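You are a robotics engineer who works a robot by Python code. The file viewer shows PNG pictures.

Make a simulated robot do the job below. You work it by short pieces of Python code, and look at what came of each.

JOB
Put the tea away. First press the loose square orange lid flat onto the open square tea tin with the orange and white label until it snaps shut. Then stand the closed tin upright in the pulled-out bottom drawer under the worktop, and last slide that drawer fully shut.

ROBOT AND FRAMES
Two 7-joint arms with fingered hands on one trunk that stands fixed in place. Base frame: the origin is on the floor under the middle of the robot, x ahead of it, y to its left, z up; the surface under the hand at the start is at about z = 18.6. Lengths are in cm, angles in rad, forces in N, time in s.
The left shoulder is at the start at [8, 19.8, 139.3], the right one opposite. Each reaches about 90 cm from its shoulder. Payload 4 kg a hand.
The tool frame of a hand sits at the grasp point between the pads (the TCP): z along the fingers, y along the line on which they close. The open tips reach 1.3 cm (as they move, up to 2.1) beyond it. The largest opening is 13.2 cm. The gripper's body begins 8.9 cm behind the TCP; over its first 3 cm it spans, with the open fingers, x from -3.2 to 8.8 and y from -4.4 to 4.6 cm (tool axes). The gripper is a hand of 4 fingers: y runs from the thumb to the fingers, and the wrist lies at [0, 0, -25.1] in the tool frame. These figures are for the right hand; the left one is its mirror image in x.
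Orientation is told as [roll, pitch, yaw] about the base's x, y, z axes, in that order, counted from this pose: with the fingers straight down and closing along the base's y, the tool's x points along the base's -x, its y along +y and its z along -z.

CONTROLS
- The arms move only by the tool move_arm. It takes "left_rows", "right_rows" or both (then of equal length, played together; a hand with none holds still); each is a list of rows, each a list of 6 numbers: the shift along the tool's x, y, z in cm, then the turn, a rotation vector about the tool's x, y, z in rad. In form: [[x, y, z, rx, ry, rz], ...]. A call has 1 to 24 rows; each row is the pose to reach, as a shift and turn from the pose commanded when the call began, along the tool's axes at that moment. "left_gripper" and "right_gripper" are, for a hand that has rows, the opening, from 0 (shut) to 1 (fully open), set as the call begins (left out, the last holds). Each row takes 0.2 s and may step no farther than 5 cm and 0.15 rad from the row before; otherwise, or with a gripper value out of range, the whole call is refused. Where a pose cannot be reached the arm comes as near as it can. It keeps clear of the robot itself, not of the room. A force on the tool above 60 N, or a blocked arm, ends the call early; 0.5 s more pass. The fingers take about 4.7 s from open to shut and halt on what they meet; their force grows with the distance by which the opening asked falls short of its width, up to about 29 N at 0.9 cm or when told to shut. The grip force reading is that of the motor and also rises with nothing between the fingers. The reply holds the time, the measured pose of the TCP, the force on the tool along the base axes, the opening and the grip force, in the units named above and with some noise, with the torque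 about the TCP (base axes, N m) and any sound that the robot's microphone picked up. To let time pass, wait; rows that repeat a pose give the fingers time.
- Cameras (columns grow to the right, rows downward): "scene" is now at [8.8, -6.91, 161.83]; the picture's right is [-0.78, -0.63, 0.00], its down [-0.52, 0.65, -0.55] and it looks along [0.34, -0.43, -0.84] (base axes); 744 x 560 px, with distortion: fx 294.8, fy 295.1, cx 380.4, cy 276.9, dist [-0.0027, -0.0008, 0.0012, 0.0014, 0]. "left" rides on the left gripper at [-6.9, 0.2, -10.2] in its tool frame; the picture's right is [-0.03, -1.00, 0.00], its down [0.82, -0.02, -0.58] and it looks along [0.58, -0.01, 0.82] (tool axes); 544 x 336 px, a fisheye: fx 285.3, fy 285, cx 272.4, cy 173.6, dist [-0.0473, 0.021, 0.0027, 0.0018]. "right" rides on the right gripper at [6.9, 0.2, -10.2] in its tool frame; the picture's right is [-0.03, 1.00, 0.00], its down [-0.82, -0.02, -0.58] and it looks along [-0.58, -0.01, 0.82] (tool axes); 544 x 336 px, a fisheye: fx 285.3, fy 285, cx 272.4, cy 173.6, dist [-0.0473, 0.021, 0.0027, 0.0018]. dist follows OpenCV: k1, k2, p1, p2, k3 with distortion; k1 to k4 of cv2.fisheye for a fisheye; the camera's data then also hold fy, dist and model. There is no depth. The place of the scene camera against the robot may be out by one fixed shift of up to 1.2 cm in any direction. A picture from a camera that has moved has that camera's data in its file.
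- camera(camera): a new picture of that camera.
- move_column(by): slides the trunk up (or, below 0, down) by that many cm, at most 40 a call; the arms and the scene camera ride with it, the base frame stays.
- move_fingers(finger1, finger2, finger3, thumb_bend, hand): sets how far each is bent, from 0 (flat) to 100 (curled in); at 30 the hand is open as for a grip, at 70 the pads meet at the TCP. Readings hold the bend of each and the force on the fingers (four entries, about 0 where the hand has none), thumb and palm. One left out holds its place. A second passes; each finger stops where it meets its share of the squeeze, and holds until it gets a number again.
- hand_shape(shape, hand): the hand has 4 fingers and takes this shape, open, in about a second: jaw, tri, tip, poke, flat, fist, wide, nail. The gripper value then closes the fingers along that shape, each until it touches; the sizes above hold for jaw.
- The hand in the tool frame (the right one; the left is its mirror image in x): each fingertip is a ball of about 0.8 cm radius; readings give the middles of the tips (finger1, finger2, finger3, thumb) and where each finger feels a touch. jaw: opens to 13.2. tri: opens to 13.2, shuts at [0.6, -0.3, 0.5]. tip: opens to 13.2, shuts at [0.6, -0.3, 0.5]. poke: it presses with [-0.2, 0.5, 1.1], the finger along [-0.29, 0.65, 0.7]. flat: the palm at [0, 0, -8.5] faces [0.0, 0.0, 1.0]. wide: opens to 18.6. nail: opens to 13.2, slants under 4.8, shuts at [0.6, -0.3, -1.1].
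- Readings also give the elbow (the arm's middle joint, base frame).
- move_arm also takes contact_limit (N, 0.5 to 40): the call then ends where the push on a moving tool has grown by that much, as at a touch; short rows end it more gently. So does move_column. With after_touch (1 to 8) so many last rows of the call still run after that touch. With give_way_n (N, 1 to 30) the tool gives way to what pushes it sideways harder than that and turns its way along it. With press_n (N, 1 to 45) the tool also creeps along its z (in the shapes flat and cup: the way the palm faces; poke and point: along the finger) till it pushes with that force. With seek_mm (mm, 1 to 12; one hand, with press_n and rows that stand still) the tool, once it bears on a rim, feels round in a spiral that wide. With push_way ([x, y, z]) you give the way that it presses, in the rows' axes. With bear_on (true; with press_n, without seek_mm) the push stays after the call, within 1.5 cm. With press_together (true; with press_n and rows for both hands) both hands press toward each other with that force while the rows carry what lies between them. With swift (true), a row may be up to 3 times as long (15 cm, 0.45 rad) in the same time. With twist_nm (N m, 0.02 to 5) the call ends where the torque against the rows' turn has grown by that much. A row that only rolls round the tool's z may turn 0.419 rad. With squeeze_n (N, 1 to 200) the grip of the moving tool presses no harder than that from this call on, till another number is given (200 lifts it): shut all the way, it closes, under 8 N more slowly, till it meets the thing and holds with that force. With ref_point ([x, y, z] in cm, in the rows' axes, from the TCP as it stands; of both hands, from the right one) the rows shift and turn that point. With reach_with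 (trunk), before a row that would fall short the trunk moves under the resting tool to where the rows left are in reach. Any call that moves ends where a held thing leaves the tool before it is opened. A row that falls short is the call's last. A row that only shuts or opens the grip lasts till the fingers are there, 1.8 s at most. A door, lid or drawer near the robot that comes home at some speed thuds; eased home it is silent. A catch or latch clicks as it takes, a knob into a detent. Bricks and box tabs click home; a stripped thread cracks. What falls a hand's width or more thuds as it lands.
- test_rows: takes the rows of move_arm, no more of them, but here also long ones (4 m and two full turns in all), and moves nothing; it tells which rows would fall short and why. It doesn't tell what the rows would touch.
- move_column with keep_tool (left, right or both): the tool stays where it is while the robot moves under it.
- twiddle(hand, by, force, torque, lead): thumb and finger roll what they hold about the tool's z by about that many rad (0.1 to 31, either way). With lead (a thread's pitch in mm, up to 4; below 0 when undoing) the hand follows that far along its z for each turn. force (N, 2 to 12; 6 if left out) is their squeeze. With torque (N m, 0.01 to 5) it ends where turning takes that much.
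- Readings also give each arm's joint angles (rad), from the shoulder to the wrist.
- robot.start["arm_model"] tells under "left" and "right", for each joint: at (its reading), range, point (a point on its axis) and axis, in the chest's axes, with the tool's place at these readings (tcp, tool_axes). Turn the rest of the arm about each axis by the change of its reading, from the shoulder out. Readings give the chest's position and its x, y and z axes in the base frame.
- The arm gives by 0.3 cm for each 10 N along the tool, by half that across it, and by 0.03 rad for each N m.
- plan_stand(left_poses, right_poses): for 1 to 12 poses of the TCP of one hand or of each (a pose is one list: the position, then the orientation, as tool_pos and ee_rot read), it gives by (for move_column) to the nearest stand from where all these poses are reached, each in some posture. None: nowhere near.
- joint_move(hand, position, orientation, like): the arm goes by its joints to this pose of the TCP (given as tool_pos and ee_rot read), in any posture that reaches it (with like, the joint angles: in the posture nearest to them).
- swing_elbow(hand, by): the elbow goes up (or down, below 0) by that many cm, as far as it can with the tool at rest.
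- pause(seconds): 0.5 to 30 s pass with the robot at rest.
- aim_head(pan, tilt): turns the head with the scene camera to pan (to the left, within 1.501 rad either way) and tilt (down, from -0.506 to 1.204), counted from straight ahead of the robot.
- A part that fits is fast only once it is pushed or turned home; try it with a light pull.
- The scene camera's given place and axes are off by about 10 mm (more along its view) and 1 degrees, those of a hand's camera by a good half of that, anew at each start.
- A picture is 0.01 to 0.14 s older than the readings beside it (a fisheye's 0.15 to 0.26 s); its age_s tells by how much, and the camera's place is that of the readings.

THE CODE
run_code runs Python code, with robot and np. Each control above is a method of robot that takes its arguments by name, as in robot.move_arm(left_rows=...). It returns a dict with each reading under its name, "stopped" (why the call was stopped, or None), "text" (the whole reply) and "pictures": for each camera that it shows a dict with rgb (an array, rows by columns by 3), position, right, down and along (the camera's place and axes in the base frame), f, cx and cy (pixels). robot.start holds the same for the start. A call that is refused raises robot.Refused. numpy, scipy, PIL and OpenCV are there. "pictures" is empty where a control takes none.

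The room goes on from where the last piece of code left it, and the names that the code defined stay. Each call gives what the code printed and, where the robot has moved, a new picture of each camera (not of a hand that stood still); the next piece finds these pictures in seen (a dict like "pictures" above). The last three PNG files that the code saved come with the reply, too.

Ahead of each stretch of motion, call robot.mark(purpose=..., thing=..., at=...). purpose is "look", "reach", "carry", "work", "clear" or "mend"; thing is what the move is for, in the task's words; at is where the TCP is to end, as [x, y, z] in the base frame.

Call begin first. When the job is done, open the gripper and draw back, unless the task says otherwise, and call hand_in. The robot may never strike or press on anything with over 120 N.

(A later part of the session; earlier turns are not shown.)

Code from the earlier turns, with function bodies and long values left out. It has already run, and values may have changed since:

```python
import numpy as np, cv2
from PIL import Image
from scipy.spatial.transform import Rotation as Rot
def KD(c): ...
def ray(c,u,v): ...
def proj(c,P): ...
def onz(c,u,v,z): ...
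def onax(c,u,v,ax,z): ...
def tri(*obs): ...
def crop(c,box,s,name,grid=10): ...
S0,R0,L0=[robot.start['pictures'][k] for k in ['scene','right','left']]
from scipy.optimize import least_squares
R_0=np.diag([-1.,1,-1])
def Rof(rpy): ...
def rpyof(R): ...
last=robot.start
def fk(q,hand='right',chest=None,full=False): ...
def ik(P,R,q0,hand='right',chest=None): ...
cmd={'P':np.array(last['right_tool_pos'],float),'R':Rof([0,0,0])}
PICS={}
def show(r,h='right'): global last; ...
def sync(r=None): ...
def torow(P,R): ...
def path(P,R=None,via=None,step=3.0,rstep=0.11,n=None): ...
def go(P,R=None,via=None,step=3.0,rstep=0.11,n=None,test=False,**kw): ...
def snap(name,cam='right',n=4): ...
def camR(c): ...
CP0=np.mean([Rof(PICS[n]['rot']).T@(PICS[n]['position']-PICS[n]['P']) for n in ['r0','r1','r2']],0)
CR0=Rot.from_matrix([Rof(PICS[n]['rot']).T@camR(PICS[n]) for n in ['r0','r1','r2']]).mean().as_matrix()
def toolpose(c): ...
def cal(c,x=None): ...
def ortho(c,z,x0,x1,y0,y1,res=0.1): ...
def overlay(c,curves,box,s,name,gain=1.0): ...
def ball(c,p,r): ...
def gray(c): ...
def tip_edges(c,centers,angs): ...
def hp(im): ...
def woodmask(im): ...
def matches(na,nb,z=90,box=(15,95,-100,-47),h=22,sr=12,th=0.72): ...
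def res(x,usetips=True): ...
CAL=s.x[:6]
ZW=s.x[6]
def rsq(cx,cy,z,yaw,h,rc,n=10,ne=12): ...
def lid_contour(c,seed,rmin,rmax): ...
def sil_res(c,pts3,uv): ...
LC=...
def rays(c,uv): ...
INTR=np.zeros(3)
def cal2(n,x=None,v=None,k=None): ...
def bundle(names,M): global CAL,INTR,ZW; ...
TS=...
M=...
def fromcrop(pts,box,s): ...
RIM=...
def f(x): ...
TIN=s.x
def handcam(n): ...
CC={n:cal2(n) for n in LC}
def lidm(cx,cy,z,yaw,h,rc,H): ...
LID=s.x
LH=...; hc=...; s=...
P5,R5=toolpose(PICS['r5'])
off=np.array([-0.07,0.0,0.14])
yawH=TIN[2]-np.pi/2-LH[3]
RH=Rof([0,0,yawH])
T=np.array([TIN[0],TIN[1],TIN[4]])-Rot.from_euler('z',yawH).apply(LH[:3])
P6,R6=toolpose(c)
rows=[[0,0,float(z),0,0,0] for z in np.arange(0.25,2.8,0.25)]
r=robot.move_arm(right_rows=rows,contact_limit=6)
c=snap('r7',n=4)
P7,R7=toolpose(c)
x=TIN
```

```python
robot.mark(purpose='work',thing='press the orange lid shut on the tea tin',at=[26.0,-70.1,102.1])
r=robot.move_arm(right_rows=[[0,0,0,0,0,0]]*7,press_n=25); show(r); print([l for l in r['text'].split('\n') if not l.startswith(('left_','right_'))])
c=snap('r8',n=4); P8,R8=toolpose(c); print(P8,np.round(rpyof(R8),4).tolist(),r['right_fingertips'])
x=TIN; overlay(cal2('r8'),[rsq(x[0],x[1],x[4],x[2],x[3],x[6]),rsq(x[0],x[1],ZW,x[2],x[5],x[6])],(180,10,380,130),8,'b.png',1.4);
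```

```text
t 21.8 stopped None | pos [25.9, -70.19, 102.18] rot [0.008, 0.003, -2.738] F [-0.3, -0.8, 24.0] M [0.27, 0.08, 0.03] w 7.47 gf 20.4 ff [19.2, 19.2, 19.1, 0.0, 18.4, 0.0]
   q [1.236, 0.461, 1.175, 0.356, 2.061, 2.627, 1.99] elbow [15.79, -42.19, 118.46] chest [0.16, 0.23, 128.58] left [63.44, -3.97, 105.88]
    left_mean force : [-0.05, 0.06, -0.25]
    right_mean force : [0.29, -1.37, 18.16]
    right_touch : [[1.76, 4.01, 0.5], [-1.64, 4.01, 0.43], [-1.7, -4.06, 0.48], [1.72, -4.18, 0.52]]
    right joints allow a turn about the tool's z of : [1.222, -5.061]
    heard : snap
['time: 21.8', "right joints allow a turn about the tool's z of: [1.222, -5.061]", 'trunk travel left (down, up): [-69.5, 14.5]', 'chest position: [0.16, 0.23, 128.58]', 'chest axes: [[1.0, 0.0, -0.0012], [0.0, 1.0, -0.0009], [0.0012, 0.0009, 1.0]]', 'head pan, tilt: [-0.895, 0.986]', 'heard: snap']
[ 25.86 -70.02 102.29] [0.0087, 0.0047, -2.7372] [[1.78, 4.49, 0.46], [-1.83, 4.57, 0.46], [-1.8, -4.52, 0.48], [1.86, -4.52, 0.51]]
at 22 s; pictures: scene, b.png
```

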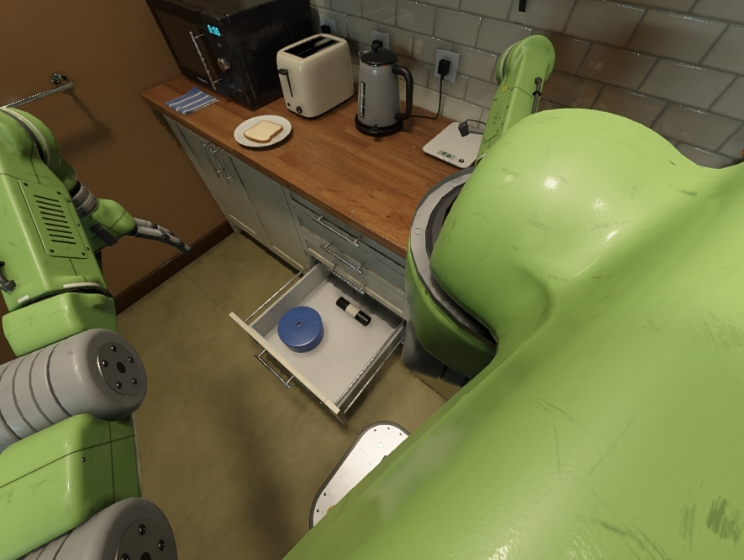

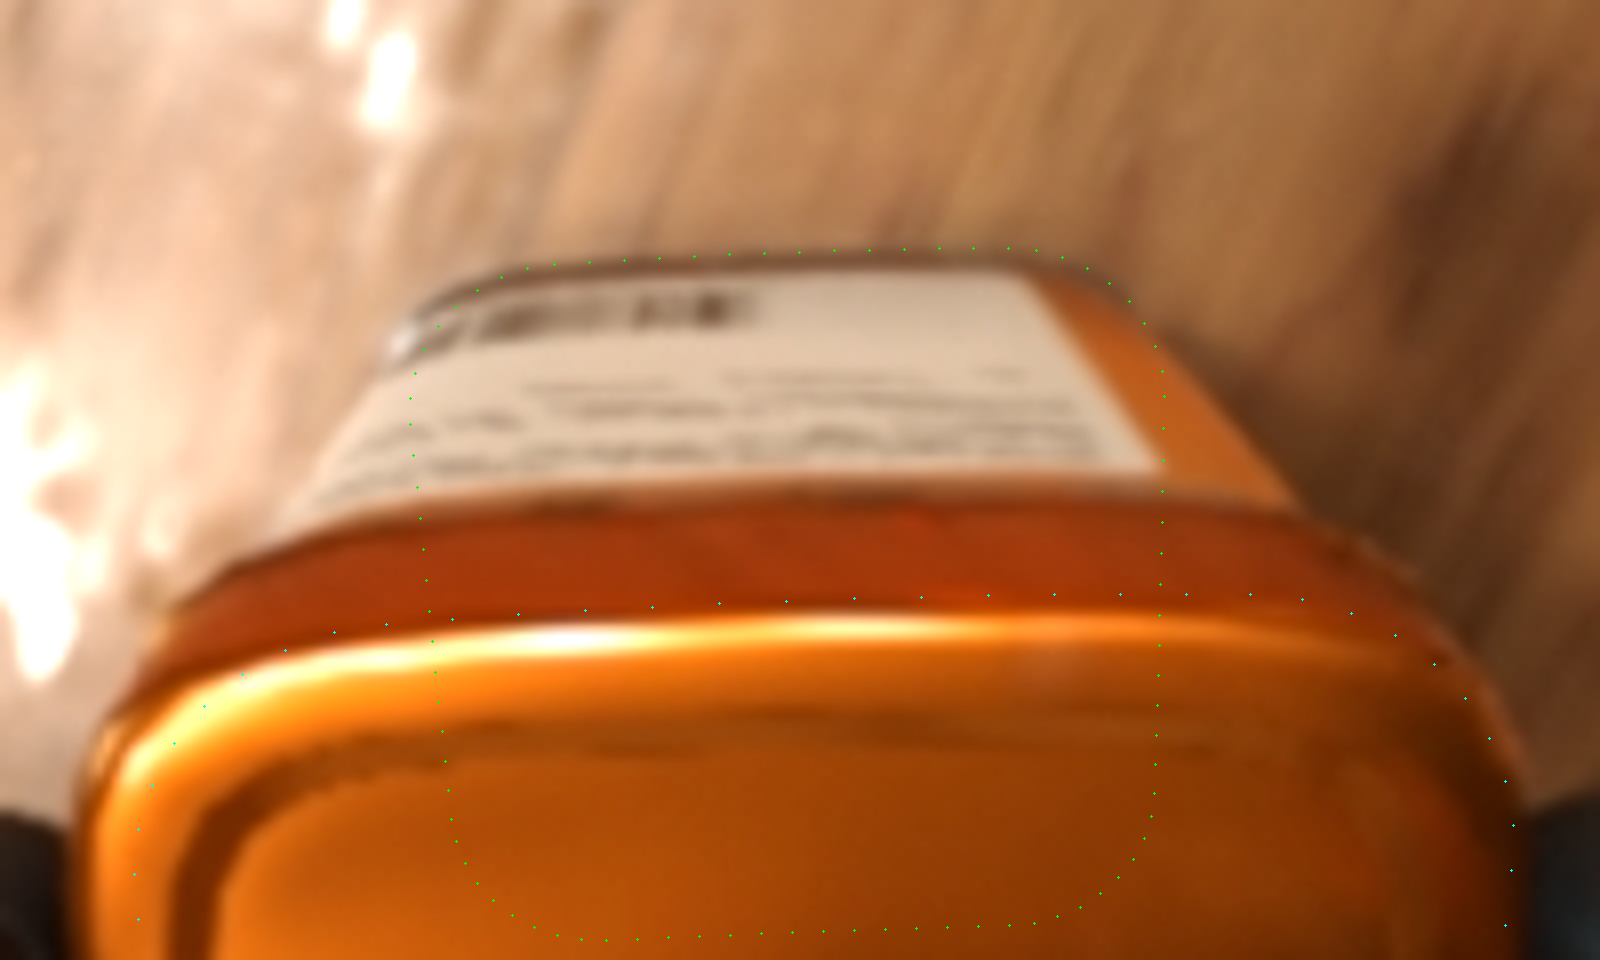

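```python
robot.mark(purpose='work',thing='light pull on the orange lid to check that it holds',at=[26.0,-70.1,102.9])
r=robot.move_arm(right_rows=[[0,0,-z,0,0,0] for z in (0.4,0.8,1.1,1.3,1.3,1.3)]); show(r)
c=snap('r9',n=4); P9,R9=toolpose(c); print(P9,np.round(rpyof(R9),4).tolist(),r['right_fingertips'])
x=TIN; overlay(cal2('r9'),[rsq(x[0],x[1],x[4],x[2],x[3],x[6]),rsq(x[0],x[1],ZW,x[2],x[5],x[6])],(180,10,380,130),8,'b.png',1.4);
```

```text
t 23.1 stopped None | pos [25.97, -70.15, 102.39] rot [-0.001, 0.005, -2.739] F [0.2, -0.8, 3.3] M [0.09, -0.04, -0.03] w 7.46 gf 19.4 ff [19.0, 18.8, 19.6, 0.1, 18.0, 0.1]
   q [1.236, 0.457, 1.197, 0.339, 2.046, 2.646, 1.974] elbow [15.75, -42.17, 118.49] chest [0.28, -0.23, 128.45] left [63.45, -4.12, 105.76]
    left_mean force : [0.07, -0.16, -0.44]
    right_mean force : [-0.24, -0.84, 2.88]
    right_touch : [[1.79, 4.01, 0.5], [-1.69, 3.98, 0.52], [-1.67, -4.07, 0.55], [1.79, -4.22, 0.53]]
    right joints allow a turn about the tool's z of : [1.222, -5.061]
[ 25.94 -70.13 102.25] [-0.0016, 0.0039, -2.7375] [[1.78, 4.49, 0.46], [-1.77, 4.38, 0.53], [-1.8, -4.52, 0.48], [1.86, -4.52, 0.51]]
at 23 s; pictures: scene, b.png
```

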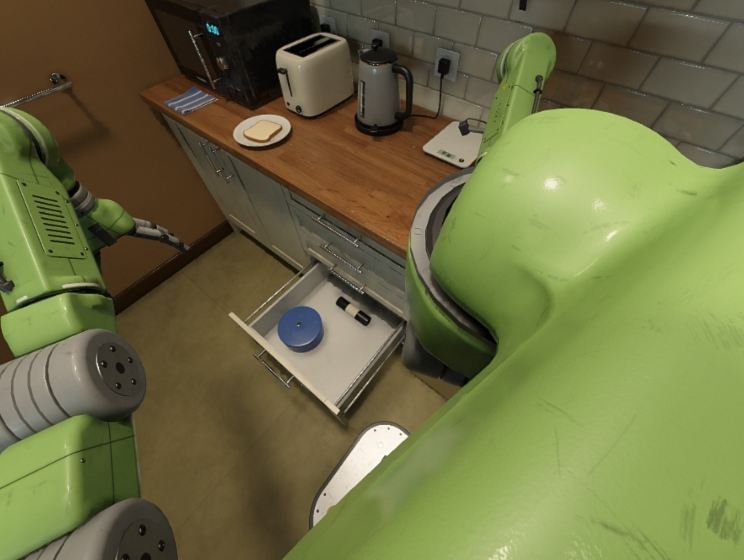

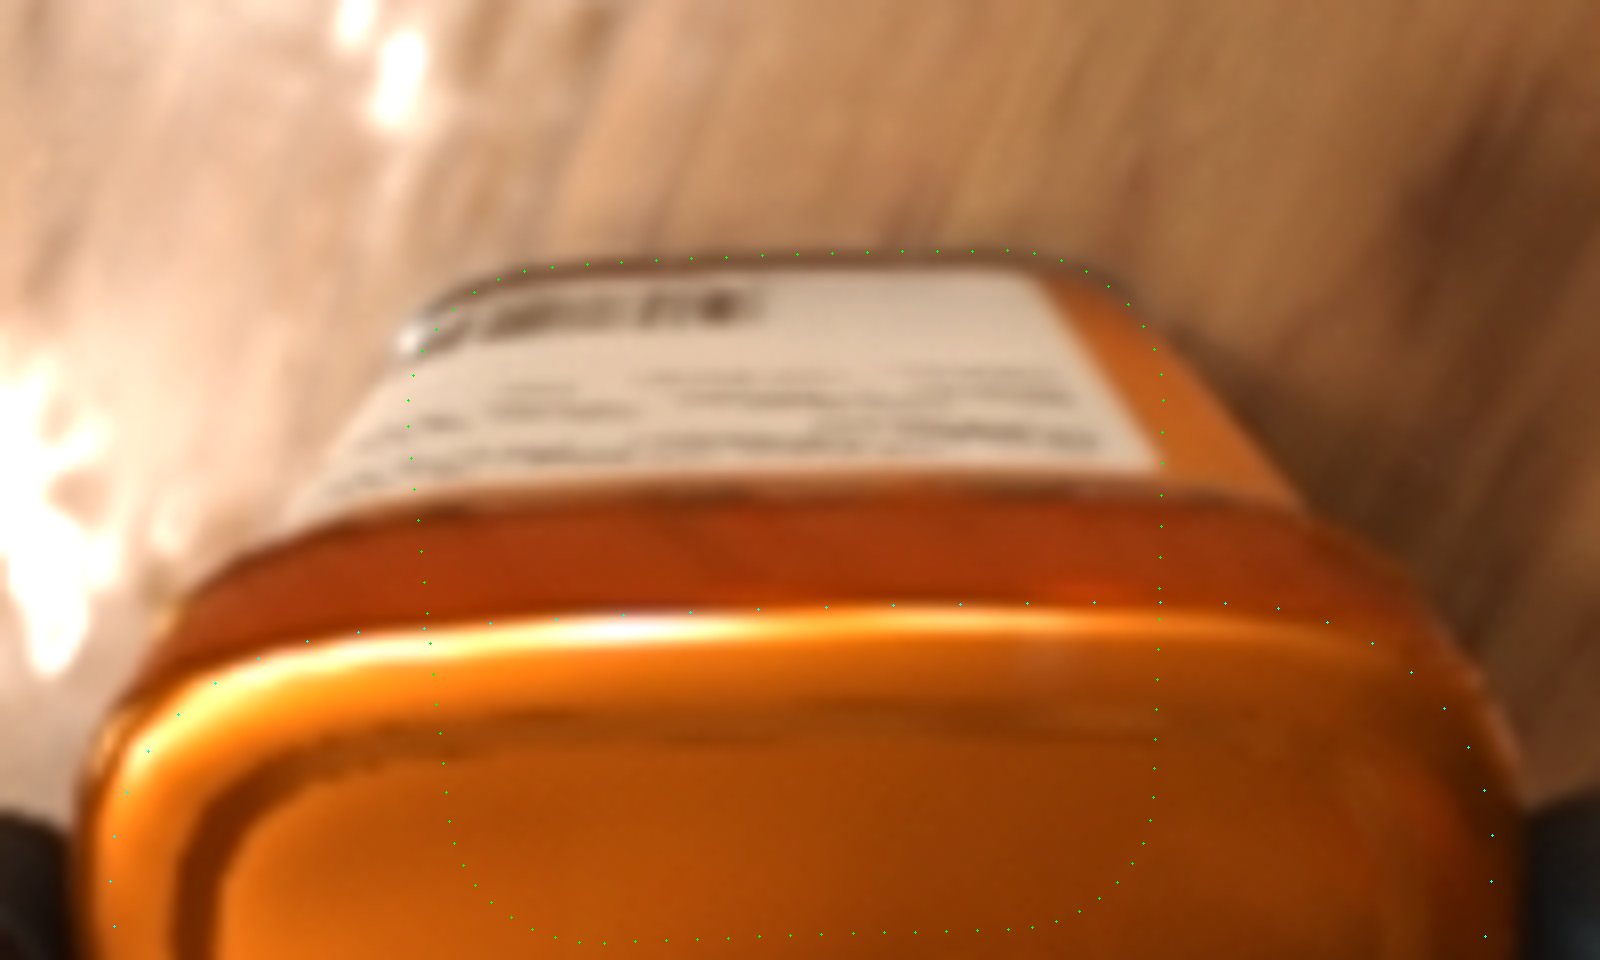

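```python
r=robot.move_arm(right_rows=[[0,0,-z,0,0,0] for z in (0.4,0.8,0.8,0.8,0.8)]); show(r)
c=snap('r10',n=6); P9,R9=toolpose(c); print(P9,np.round(rpyof(R9),4).tolist(),r['right_fingertips'])
x=TIN; overlay(cal2('r10'),[rsq(x[0],x[1],x[4],x[2],x[3],x[6]),rsq(x[0],x[1],ZW,x[2],x[5],x[6])],(180,10,380,130),8,'b.png',1.4);
d=np.abs(PICS['r10']['rgb'].astype(float)-PICS['r9']['rgb']); Image.fromarray(np.clip(d*8,0,255).astype(np.uint8)).resize((1088,672)).save('a.png')
s2=snap('s2','scene',3); crop(s2,(215,190,425,430),5,'c.png',10)
```

```text
t 24.2 stopped None | pos [25.85, -70.12, 102.87] rot [-0.001, 0.005, -2.739] F [0.8, 1.3, -3.9] M [-0.01, 0.01, 0.01] w 7.48 gf 20.0 ff [18.9, 18.6, 19.4, 0.1, 18.1, 0.1]
   q [1.237, 0.461, 1.213, 0.325, 2.033, 2.658, 1.962] elbow [15.92, -41.78, 118.68] chest [0.34, -0.33, 128.44] left [63.47, -4.14, 105.74]
    left_mean force : [-0.08, -0.13, -0.06]
    right_mean force : [-0.02, 0.01, -2.61]
    right_touch : [[1.77, 4.04, 0.53], [-1.69, 4.03, 0.48], [-1.63, -4.08, 0.52], [1.8, -4.28, 0.43]]
    right joints allow a turn about the tool's z of : [1.222, -5.061]
[ 25.79 -70.2  102.82] [-0.0006, 0.0028, -2.7372] [[1.78, 4.49, 0.46], [-1.77, 4.38, 0.53], [-1.8, -4.52, 0.48], [1.86, -4.52, 0.51]]
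at 24 s; pictures: scene, right, b.png, a.png, c.png
```

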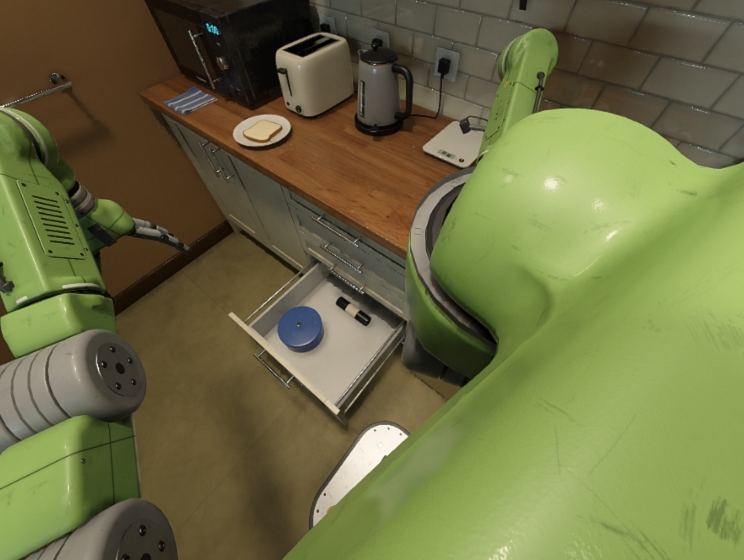

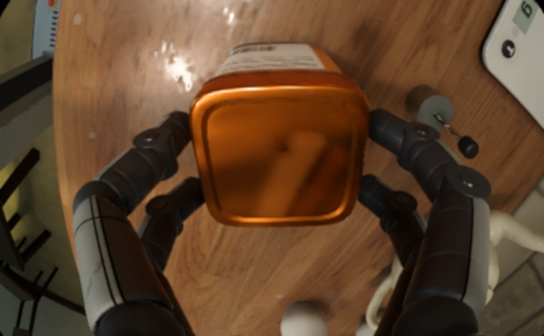

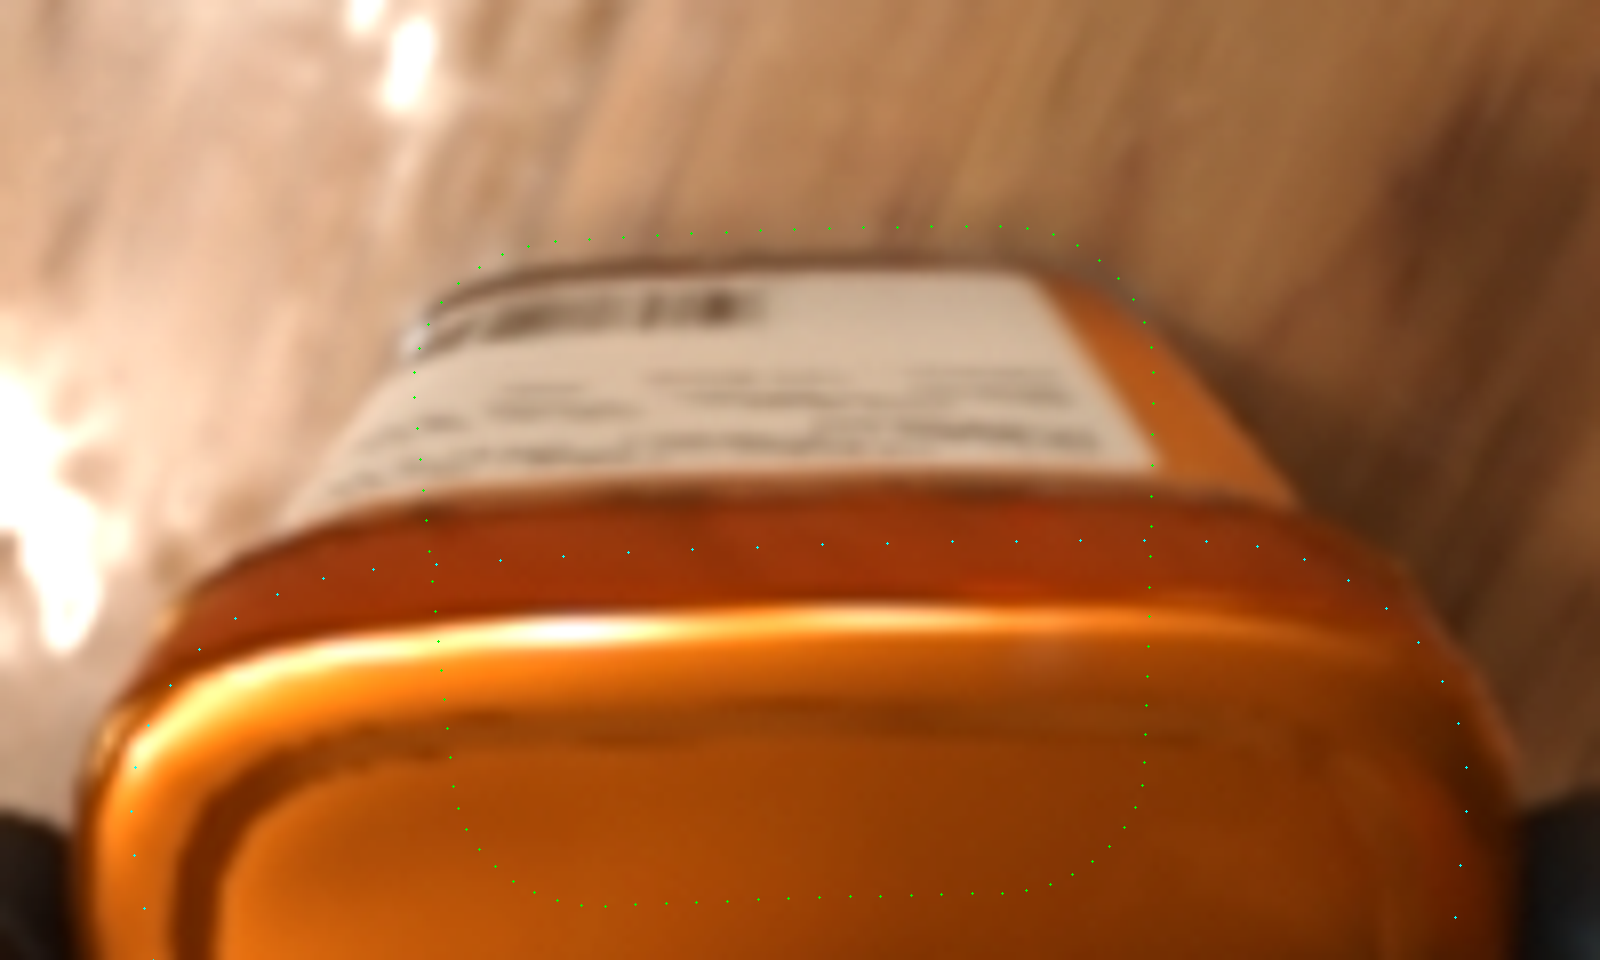

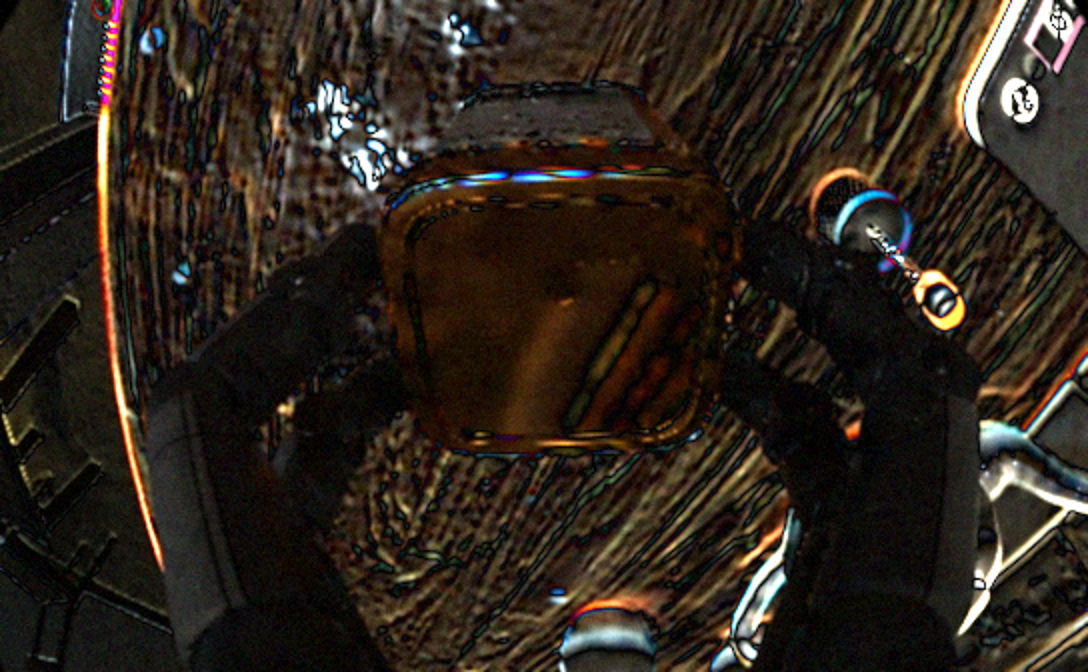

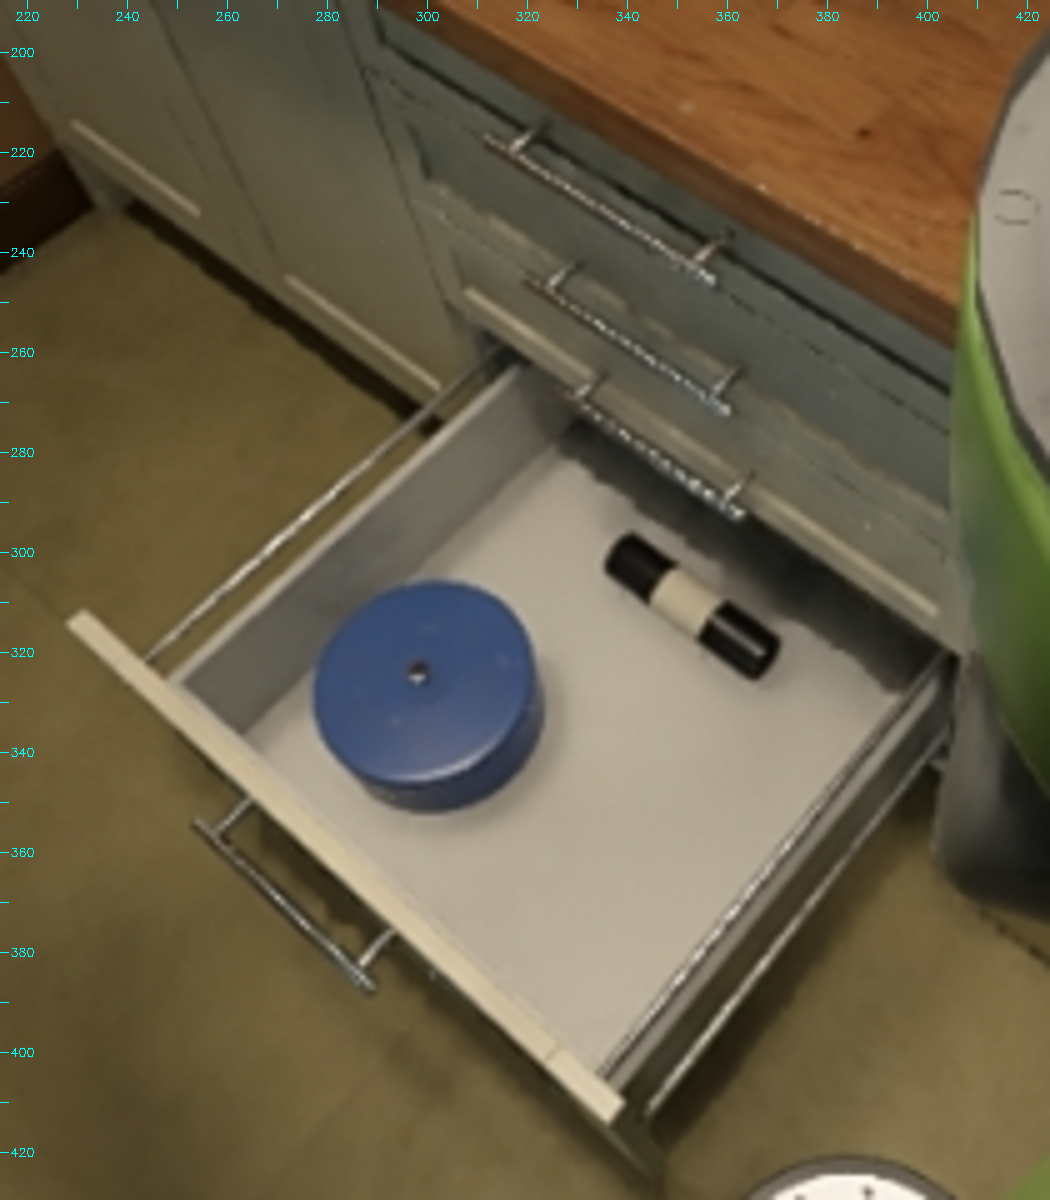

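```python
S2=PICS['s2']; R0c=cal2('r0'); L2=PICS['l2']
def sc(x,y): return (215+x/5-.4,190+y/5-.4)
print('front far top outer',tri((S2,*sc(68,625)),(R0c,383.5,166),(S0,239,325)))
print('front near top outer',tri((S2,*sc(612,1122)),(L0,290,124),(L2,293,138),(S0,341,419)))
print('handle near end',tri((S2,*sc(373,990)),(R0c,408.5,55),(L0,280,62)))
print('handle far end',tri((S2,*sc(196,822)),(R0c,400,111)))
print('floor corners',onz(S2,*sc(242,735),18.6),onz(S2,*sc(570,430),18.6),onz(L0,300,89,18.6),onz(L0,405,96,18.6))
print('near side top',[onz(S2,*sc(770,865),z) for z in (30,34,38)],[onz(L0,350,105,z) for z in (30,34,38)])
print('blue',tri((S2,*sc(418,672)),(R0c,332.5,101.5)),onz(S2,*sc(500,790),18.6))
print('upper handle near ends',tri((S2,*sc(715,282)),(L2,502,155)),tri((S2,*sc(731,412)),(L0,442,108)),tri((S2,*sc(743,517)),(L0,421,87)))
def segd(A,B):
    a=np.concatenate([np.linspace(p,q,15) for p,q in zip(A[:-1],A[1:])]); b=np.concatenate([np.linspace(p,q,15) for p,q in zip(B[:-1],B[1:])])
    return np.linalg.norm(a[:,None]-b[None],axis=2).min()
def check(P,R,dz,q=None):
    ch=np.array(last['chest position'])+[0,0,dz]
    q,e=ik(np.array(P,float),R,np.array(last['right_joint angles']) if q is None else q,chest=ch)
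    p,_,pts=fk(q,chest=ch,full=True); pl,_,ptl=fk(np.array(last['left_joint angles']),'left',ch,True)
    print(P,dz,q,'err %.2f'%e,'elbow',pts[3],'to left arm %.1f'%segd(np.r_[pts[1:],[p]],np.r_[ptl[1:],[pl+[0,0,10],pl+[0,-7,0],pl+[0,7,0]]])); return q
for P in [[26,-70,101],[40,-55,101.5],[48,-42,101.5],[52,-31,100],[50,-30,92],[48,-29,75]]: q=check(P,Rof([0,0,-1.57]),0)
for dz in (-30,-35):
    for P in [[48,-29,50],[48,-29,26.5]]: q=check(P,Rof([0,0,-1.57]),dz,q)
    RP=Rot.from_euler('x',-0.7).as_matrix()@Rof([0,0,-1.571])
    for P in [[42,-8,50],[42,-5,39],[42,-25,39],[42,-49,39]]: q=check(P,RP,dz,q)
print(RP[:,2])
```

```text
front far top outer (array([89.18, -9.63, 44.3 ]), [0.3, 0.4, 0.15])
front near top outer (array([ 30.17, -10.58,  41.82]), [0.25, 0.4, 0.53, 0.26])
handle near end (array([50.34, -6.11, 40.57]), [0.44, 0.41, 0.6])
handle far end (array([69.87, -5.75, 40.68]), [0.07, 0.07])
floor corners [ 85.38 -13.58  18.6 ] [ 85.31 -58.06  18.6 ] [ 34.68 -15.73  18.6 ] [ 35.76 -62.22  18.6 ]
near side top [array([ 35.74, -33.04,  30.  ]), array([ 34.85, -32.18,  34.  ]), array([ 33.96, -31.33,  38.  ])] [array([ 33.33, -33.87,  30.  ]), array([ 34.85, -32.65,  34.  ]), array([ 36.36, -31.42,  38.  ])]
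blue (array([ 72.22, -26.87,  28.4 ]), [0.15, 0.15]) [ 62.35 -25.14  18.6 ]
upper handle near ends (array([ 50.55, -48.12,  80.49]), [0.43, 0.43]) (array([ 49.56, -47.51,  67.68]), [0.36, 0.36]) (array([ 50.02, -48.39,  52.32]), [0.7, 0.7])
[26, -70, 101] 0 [1.23 0.45 1.31 0.13 2.22 2.42 0.99] err 0.00 elbow [ 15.8  -41.68 120.  ] to left arm 37.3
[40, -55, 101.5] 0 [0.83 0.13 1.63 0.2  2.1  2.57 1.27] err 0.00 elbow [ 20.06 -33.13 118.4 ] to left arm 36.8
[48, -42, 101.5] 0 [0.5  0.02 1.66 0.33 2.   2.69 1.5 ] err 0.00 elbow [ 22.49 -27.89 116.96] to left arm 34.6
[52, -31, 100] 0 [ 0.25 -0.03  1.62  0.42  2.01  2.68  1.76] err 0.00 elbow [ 23.71 -23.84 115.55] to left arm 23.0
[50, -30, 92] 0 [ 0.24 -0.2   1.39  0.76  2.11  2.55  1.88] err 0.00 elbow [ 21.19 -23.04 109.06] to left arm 23.2
[48, -29, 75] 0 [ 0.22 -0.22  0.98  0.86  2.49  1.98  2.27] err 0.00 elbow [ 18.12 -22.17 102.29] to left arm 24.3
[48, -29, 50] -30 [ 0.22 -0.28  1.13  0.88  2.4   2.14  2.17] err 0.00 elbow [ 18.07 -22.16  73.92] to left arm 23.6
[48, -29, 26.5] -30 [0.23 0.26 0.3  0.49 2.8  1.24 2.57] err 0.00 elbow [ 23.93 -23.5   69.92] to left arm 33.7
[42, -8, 50] -30 [-0.69 -0.12  1.29  0.21  1.75  2.31  2.96] err 0.00 elbow [ 19.41 -10.41  78.55] to left arm 19.9
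[42, -5, 39] -30 [-0.74  0.51 -0.21  1.06  1.78  2.32  3.  ] err 0.74 elbow [20.28 -8.68 68.82] to left arm 28.3
[42, -25, 39] -30 [-0.31  0.15 -0.17  1.49  1.77  2.08  2.74] err 0.00 elbow [ 13.49 -18.04  64.96] to left arm 27.6
[42, -49, 39] -30 [ 0.36  0.17 -0.18  1.46  2.02  1.49  2.5 ] err 0.00 elbow [ 14.01 -22.14  65.08] to left arm 35.2
[48, -29, 50] -35 [ 0.22 -0.09  0.76  1.32  2.03  2.65  1.81] err 0.00 elbow [ 19.46 -22.47  65.84] to left arm 23.6
[48, -29, 26.5] -35 [0.23 0.16 0.23 0.93 2.68 1.57 2.45] err 0.00 elbow [ 20.05 -22.61  62.68] to left arm 30.5
[42, -8, 50] -35 [-0.69 -0.19  1.35  0.38  1.51  2.59  2.66] err 0.00 elbow [ 18.54 -11.12  73.64] to left arm 16.1
[42, -5, 39] -35 [-0.74  0.13  0.69  0.54  1.76  2.33  3.  ] err 0.00 elbow [20.49 -8.41 68.05] to left arm 24.9
[42, -25, 39] -35 [-0.31 -0.36  0.89  0.92  1.77  2.08  2.75] err 0.00 elbow [ 13.52 -18.03  65.1 ] to left arm 24.7
[42, -49, 39] -35 [ 0.36 -0.31  0.83  0.95  2.02  1.5   2.48] err 0.00 elbow [ 13.93 -22.12  64.69] to left arm 33.0
[ 0.   -0.64 -0.76]
at 24 s; pictures: none, as the robot has not moved
```

```python
cmd['P']=np.array([25.82,-70.18,102.9]); cmd['R']=RH
robot.mark(purpose='work',thing='end the light pull on the orange lid',at=[25.8,-70.2,102.3])
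r=go([25.82,-70.18,102.22],n=2)
robot.mark(purpose='reach',thing='closed tea tin',at=[25.85,-70.1,98.8])
Pn=np.array([25.87,-70.12,98.8]); Rn=Rof([0,0,yawH+0.015]); P0=cmd['P'].copy()
rows=[torow(P0+(Pn-P0)*u,Rof([0,0,yawH+0.015*u])) for u in (0,0,0.12,0.38,0.66,0.88,1)]
r=robot.move_arm(right_rows=rows,right_gripper=0.68); show(r); cmd['P'],cmd['R']=Pn,Rn
if not r['stopped'] and abs(r['right_ft_force'][2])<3:
    r=robot.move_arm(right_rows=[[0]*6],right_gripper=0.0,squeeze_n=18); show(r); print(r['right_fingertips'])
c=snap('r11'); crop(c,(0,0,544,336),3,'a.png',20)
```

```text
t 25.2 stopped None | pos [25.84, -70.14, 102.32] rot [0.001, 0.005, -2.739] F [0.3, -0.6, 2.3] M [0.03, -0.02, 0.04] w 7.47 gf 20.3 ff [19.1, 18.8, 19.1, 0.0, 18.0, 0.0]
   q [1.236, 0.452, 1.201, 0.344, 2.042, 2.649, 1.97] elbow [15.77, -42.15, 118.49] chest [0.27, -0.36, 128.57] left [63.45, -4.12, 105.75]
    right_touch : [[1.76, 4.02, 0.49], [-1.73, 4.02, 0.48], [-1.69, -4.12, 0.44], [1.79, -4.18, 0.56]]
    right joints allow a turn about the tool's z of : [1.222, -5.061]
t 27.9 stopped None | pos [25.99, -70.07, 98.87] rot [-0.004, 0.002, -2.721] F [-0.2, -0.2, 0.1] M [-0.01, 0.04, -0.02] w 8.99 gf 0.0 ff [0.0, 0.1, 0.1, 0.0, 0.1, 0.0]
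   q [1.234, 0.405, 1.114, 0.445, 2.098, 2.58, 2.011] elbow [15.82, -41.96, 115.64] chest [0.28, -0.37, 128.56] left [63.45, -4.12, 105.73]
    right joints allow a turn about the tool's z of : [1.222, -5.236]
t 30.2 stopped None | pos [26.0, -70.08, 98.82] rot [-0.002, 0.002, -2.722] F [-0.6, 0.2, -0.2] M [-0.06, 0.0, 0.01] w 6.6 gf 17.8 ff [16.4, 16.4, 15.4, 0.0, 17.6, 0.1]
   q [1.232, 0.403, 1.112, 0.449, 2.1, 2.578, 2.014] elbow [15.82, -41.96, 115.64] chest [0.27, -0.35, 128.56] left [63.45, -4.11, 105.74]
    left_mean force : [0.06, 0.1, -0.03]
    right_mean force : [0.05, 0.01, -0.29]
    right_touch : [[1.73, 3.68, 0.55], [-1.71, 3.67, 0.52], [-1.71, -3.56, 0.48], [1.81, -3.53, 0.5]]
    right joints allow a turn about the tool's z of : [1.222, -5.236]
[[1.86, 4.12, 0.52], [-1.8, 4.13, 0.47], [-1.8, -4.09, 0.52], [1.91, -4.03, 0.45]]
at 30 s; pictures: scene, right, a.png
```

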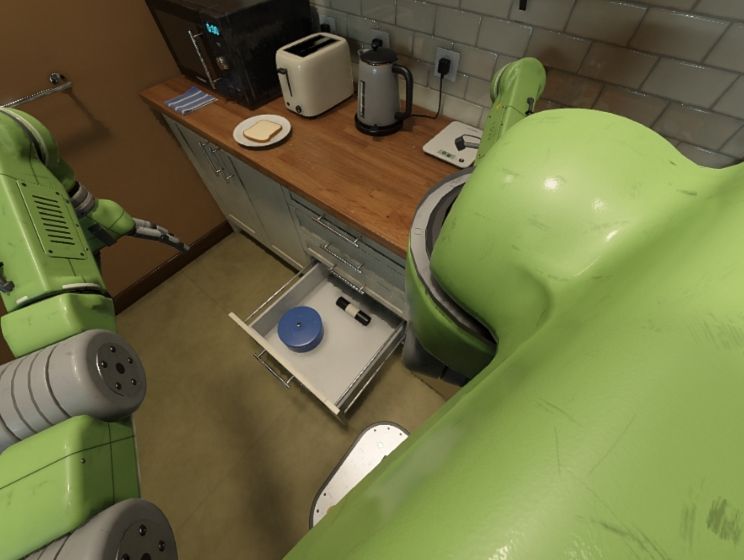

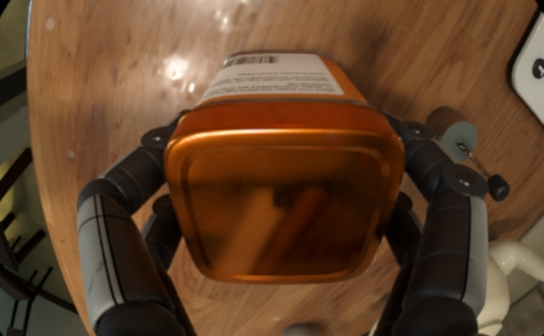

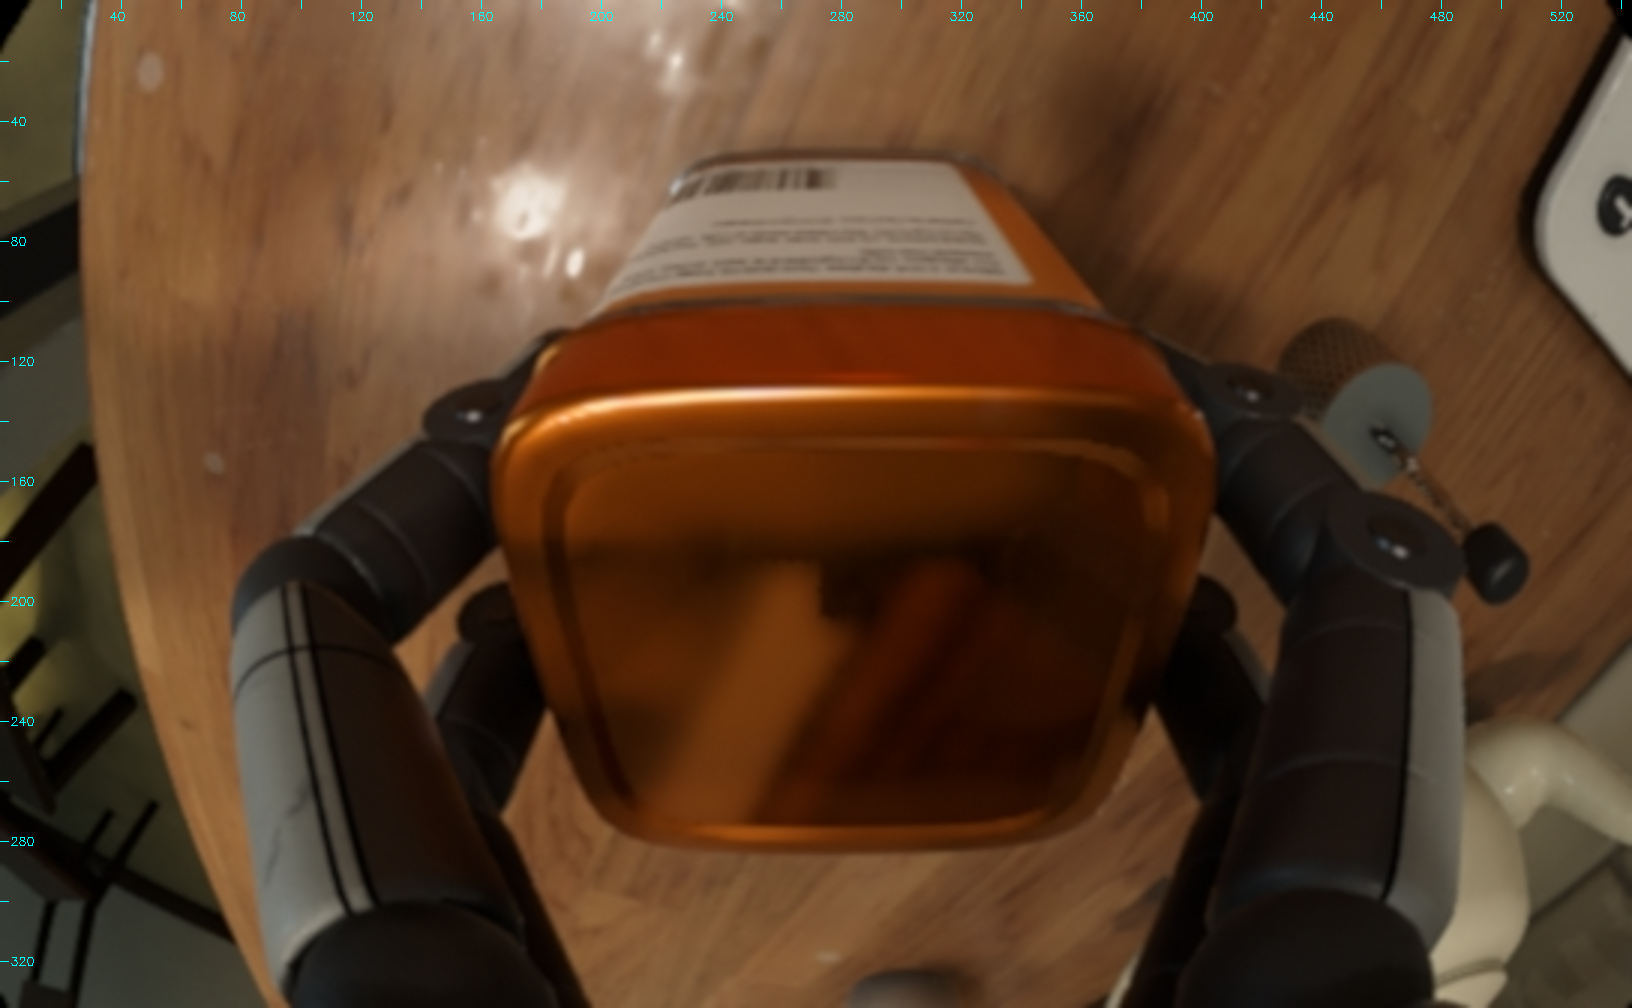

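```python
from scipy.interpolate import PchipInterpolator
from scipy.spatial.transform import Slerp
def wpath(wps,Rs,n):
    pts=np.array([cmd['P']]+wps,float); k=np.r_[0,np.cumsum(np.linalg.norm(np.diff(pts,axis=0),axis=1))]
    sp=PchipInterpolator(k,pts); sl=Slerp(k,Rot.from_matrix([cmd['R']]+Rs))
    w=np.array([min(1,(i+1)/4,(n-i)/4) for i in range(n)]); u=np.minimum(np.cumsum(w)/w.sum(),1)*k[-1]
    return [(sp(a),sl(a).as_matrix()) for a in u]
def run(ps,**kw):
    r=robot.move_arm(right_rows=[torow(*p) for p in ps],**kw); show(r)
    if r['stopped']: sync(r)
    else: cmd['P'],cmd['R']=ps[-1]
    return r
cmd['P']=np.array([26.0,-70.08,98.85])
Y=lambda y:Rof([0,0,y])
ps=wpath([[26.5,-69.6,101.6],[39,-57,102.2],[48,-42,102],[50,-33,96.5],[49,-31,85],[48.5,-31,70]],[Y(-2.72),Y(-2.3),Y(-1.95),Y(-1.75),Y(-1.6),Y(-1.571)],24)
print(np.array([p for p,_ in ps]).T)
t=robot.test_rows(right_rows=[torow(*p) for p in ps])['text']; print(t)
if t.startswith('every row'):
    robot.mark(purpose='carry',thing='closed tea tin into the bottom drawer',at=[48.5,-31,26.5])
    r=run(ps)
    c=snap('r12'); crop(c,(0,0,544,336),3,'a.png',20)
```

```text
[[ 26.11  26.47  27.48  29.78  32.72  35.8   38.5   40.69  42.86  44.9   46.63  47.91  48.86  49.65  50.    49.84  49.45  49.08  48.88  48.72  48.6   48.53
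   48.51  48.5 ]
 [-69.97 -69.63 -68.69 -66.56 -63.77 -60.68 -57.64 -54.76 -51.72 -48.56 -45.38 -42.27 -38.85 -35.35 -33.08 -32.12 -31.4  -31.03 -31.   -31.   -31.   -31.
  -31.   -31.  ]
 [ 99.95 101.58 101.79 101.99 102.11 102.18 102.2  102.2  102.18 102.14 102.08 102.01 101.2   99.16  96.67  93.76  90.06  86.2   82.6   79.02  75.43  72.72
   70.91  70.  ]]
every row is in reach
right fingertips at the last pose, as now bent (base frame): [[52.6, -29.2, 69.5], [52.6, -32.8, 69.5], [44.4, -32.8, 69.4], [44.4, -29.1, 69.4]]
t 35.4 stopped None | pos [48.67, -30.84, 70.01] rot [-0.002, 0.0, -1.577] F [-0.5, 0.2, -2.5] M [0.02, -0.03, -0.02] w 6.57 gf 18.1 ff [16.7, 16.4, 15.2, 0.1, 17.2, 0.0]
   q [0.269, -0.079, 0.709, 0.895, 2.559, 1.845, 2.297] elbow [18.91, -22.6, 100.32] chest [0.45, -0.27, 128.51] left [63.49, -4.14, 105.72]
    right_touch : [[1.63, 3.74, 0.57], [-1.76, 3.58, 0.54], [-1.68, -3.62, 0.47], [1.85, -3.51, 0.45]]
    right joints allow a turn about the tool's z of : [0.698, -5.411]
at 35 s; pictures: scene, right, a.png
```

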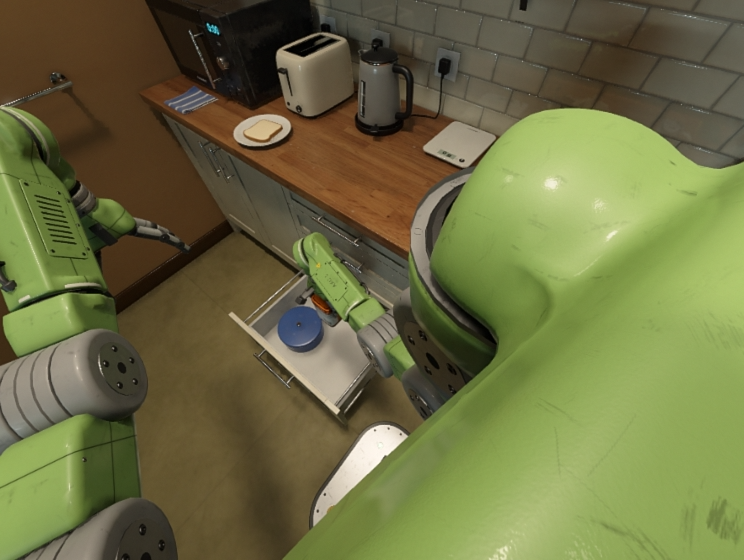

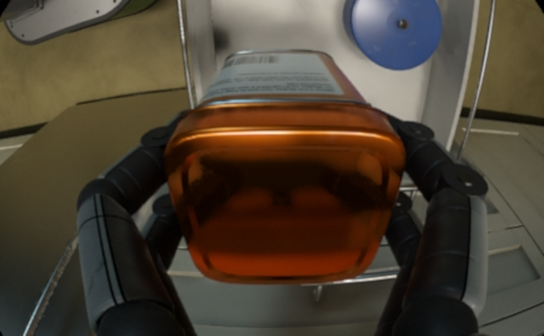

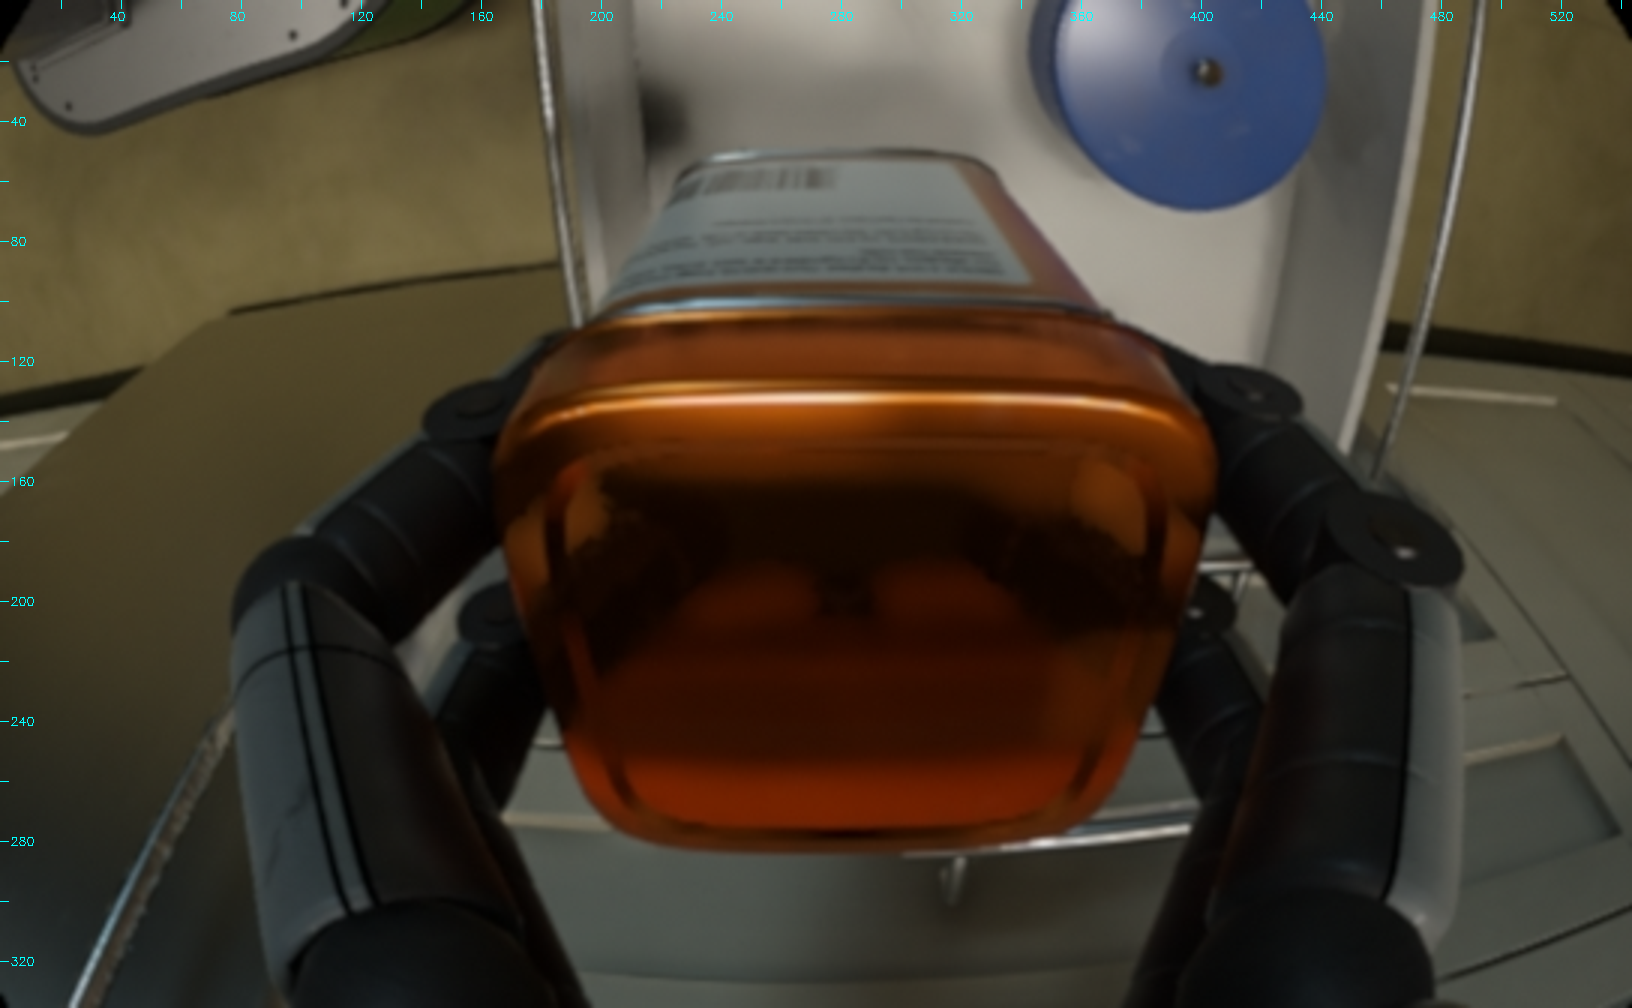

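```python
c=cal2('r12'); print(onz(c,213,30,18.6),onz(c,343,20,18.6),onz(c,428,80,18.6),'table at left',onz(L0,35,200,75))
robot.mark(purpose='carry',thing='closed tea tin into the bottom drawer',at=[48.5,-31,26.5])
r=robot.move_column(by=-32); show(r); sync(r); cmd['R']=Y(-1.571)
c=snap('r13',n=2); l=snap('l13','left',2); s3=snap('s13','scene',2)
if not r['stopped']:
    r=go([48.6,-30.9,25.9],step=1.2,contact_limit=3.5)
    c=snap('r14',n=2); l=snap('l14','left',3); crop(l,(0,0,544,336),3,'a.png',20)
```

```text
[ 34.94 -29.85  18.6 ] [ 62.84 -28.16  18.6 ] [ 85.79 -40.67  18.6 ] table at left [19.42 76.67 75.  ]
t 40.8 stopped None | pos [48.68, -30.97, 38.1] rot [-0.002, 0.001, -1.57] F [-0.9, -1.2, -3.5] M [0.03, -0.01, 0.01] w 6.57 gf 18.3 ff [16.7, 16.9, 15.5, 0.0, 18.2, 0.0]
   q [0.269, -0.065, 0.684, 0.899, 2.562, 1.836, 2.29] elbow [19.29, -22.94, 68.51] chest [0.31, -0.06, 96.92] left [63.48, -4.07, 73.78]
    right_touch : [[1.75, 3.68, 0.45], [-1.73, 3.58, 0.45], [-1.69, -3.56, 0.42], [1.69, -3.58, 0.51]]
t 46.4 stopped stopped in row 13 (right hand): the force on the tool changed by as much as was asked; the commanded pose now lies on the row's line, as far along as the tool got | pos [48.48, -30.72, 26.24] rot [-0.002, -0.001, -1.57] F [0.5, 0.1, -1.7] M [-0.02, -0.02, 0.02] w 6.57 gf 17.8 ff [17.9, 16.7, 16.2, 0.1, 18.4, 0.1]
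   q [0.267, 0.251, 0.264, 0.621, 2.765, 1.337, 2.496] elbow [23.07, -23.92, 67.79] chest [0.33, -0.06, 96.91] left [63.53, -4.01, 73.7]
    right_touch : [[1.74, 3.73, 0.52], [-1.74, 3.64, 0.5], [-1.7, -3.59, 0.53], [1.7, -3.6, 0.53]]
    right joints allow a turn about the tool's z of : [0.524, -5.585]
    stopped in row 13 (right hand) : the force on the tool changed by as much as was asked; the commanded pose now lies on the row's line, as far along as the tool got
at 46 s; pictures: scene, right, left, a.png
```

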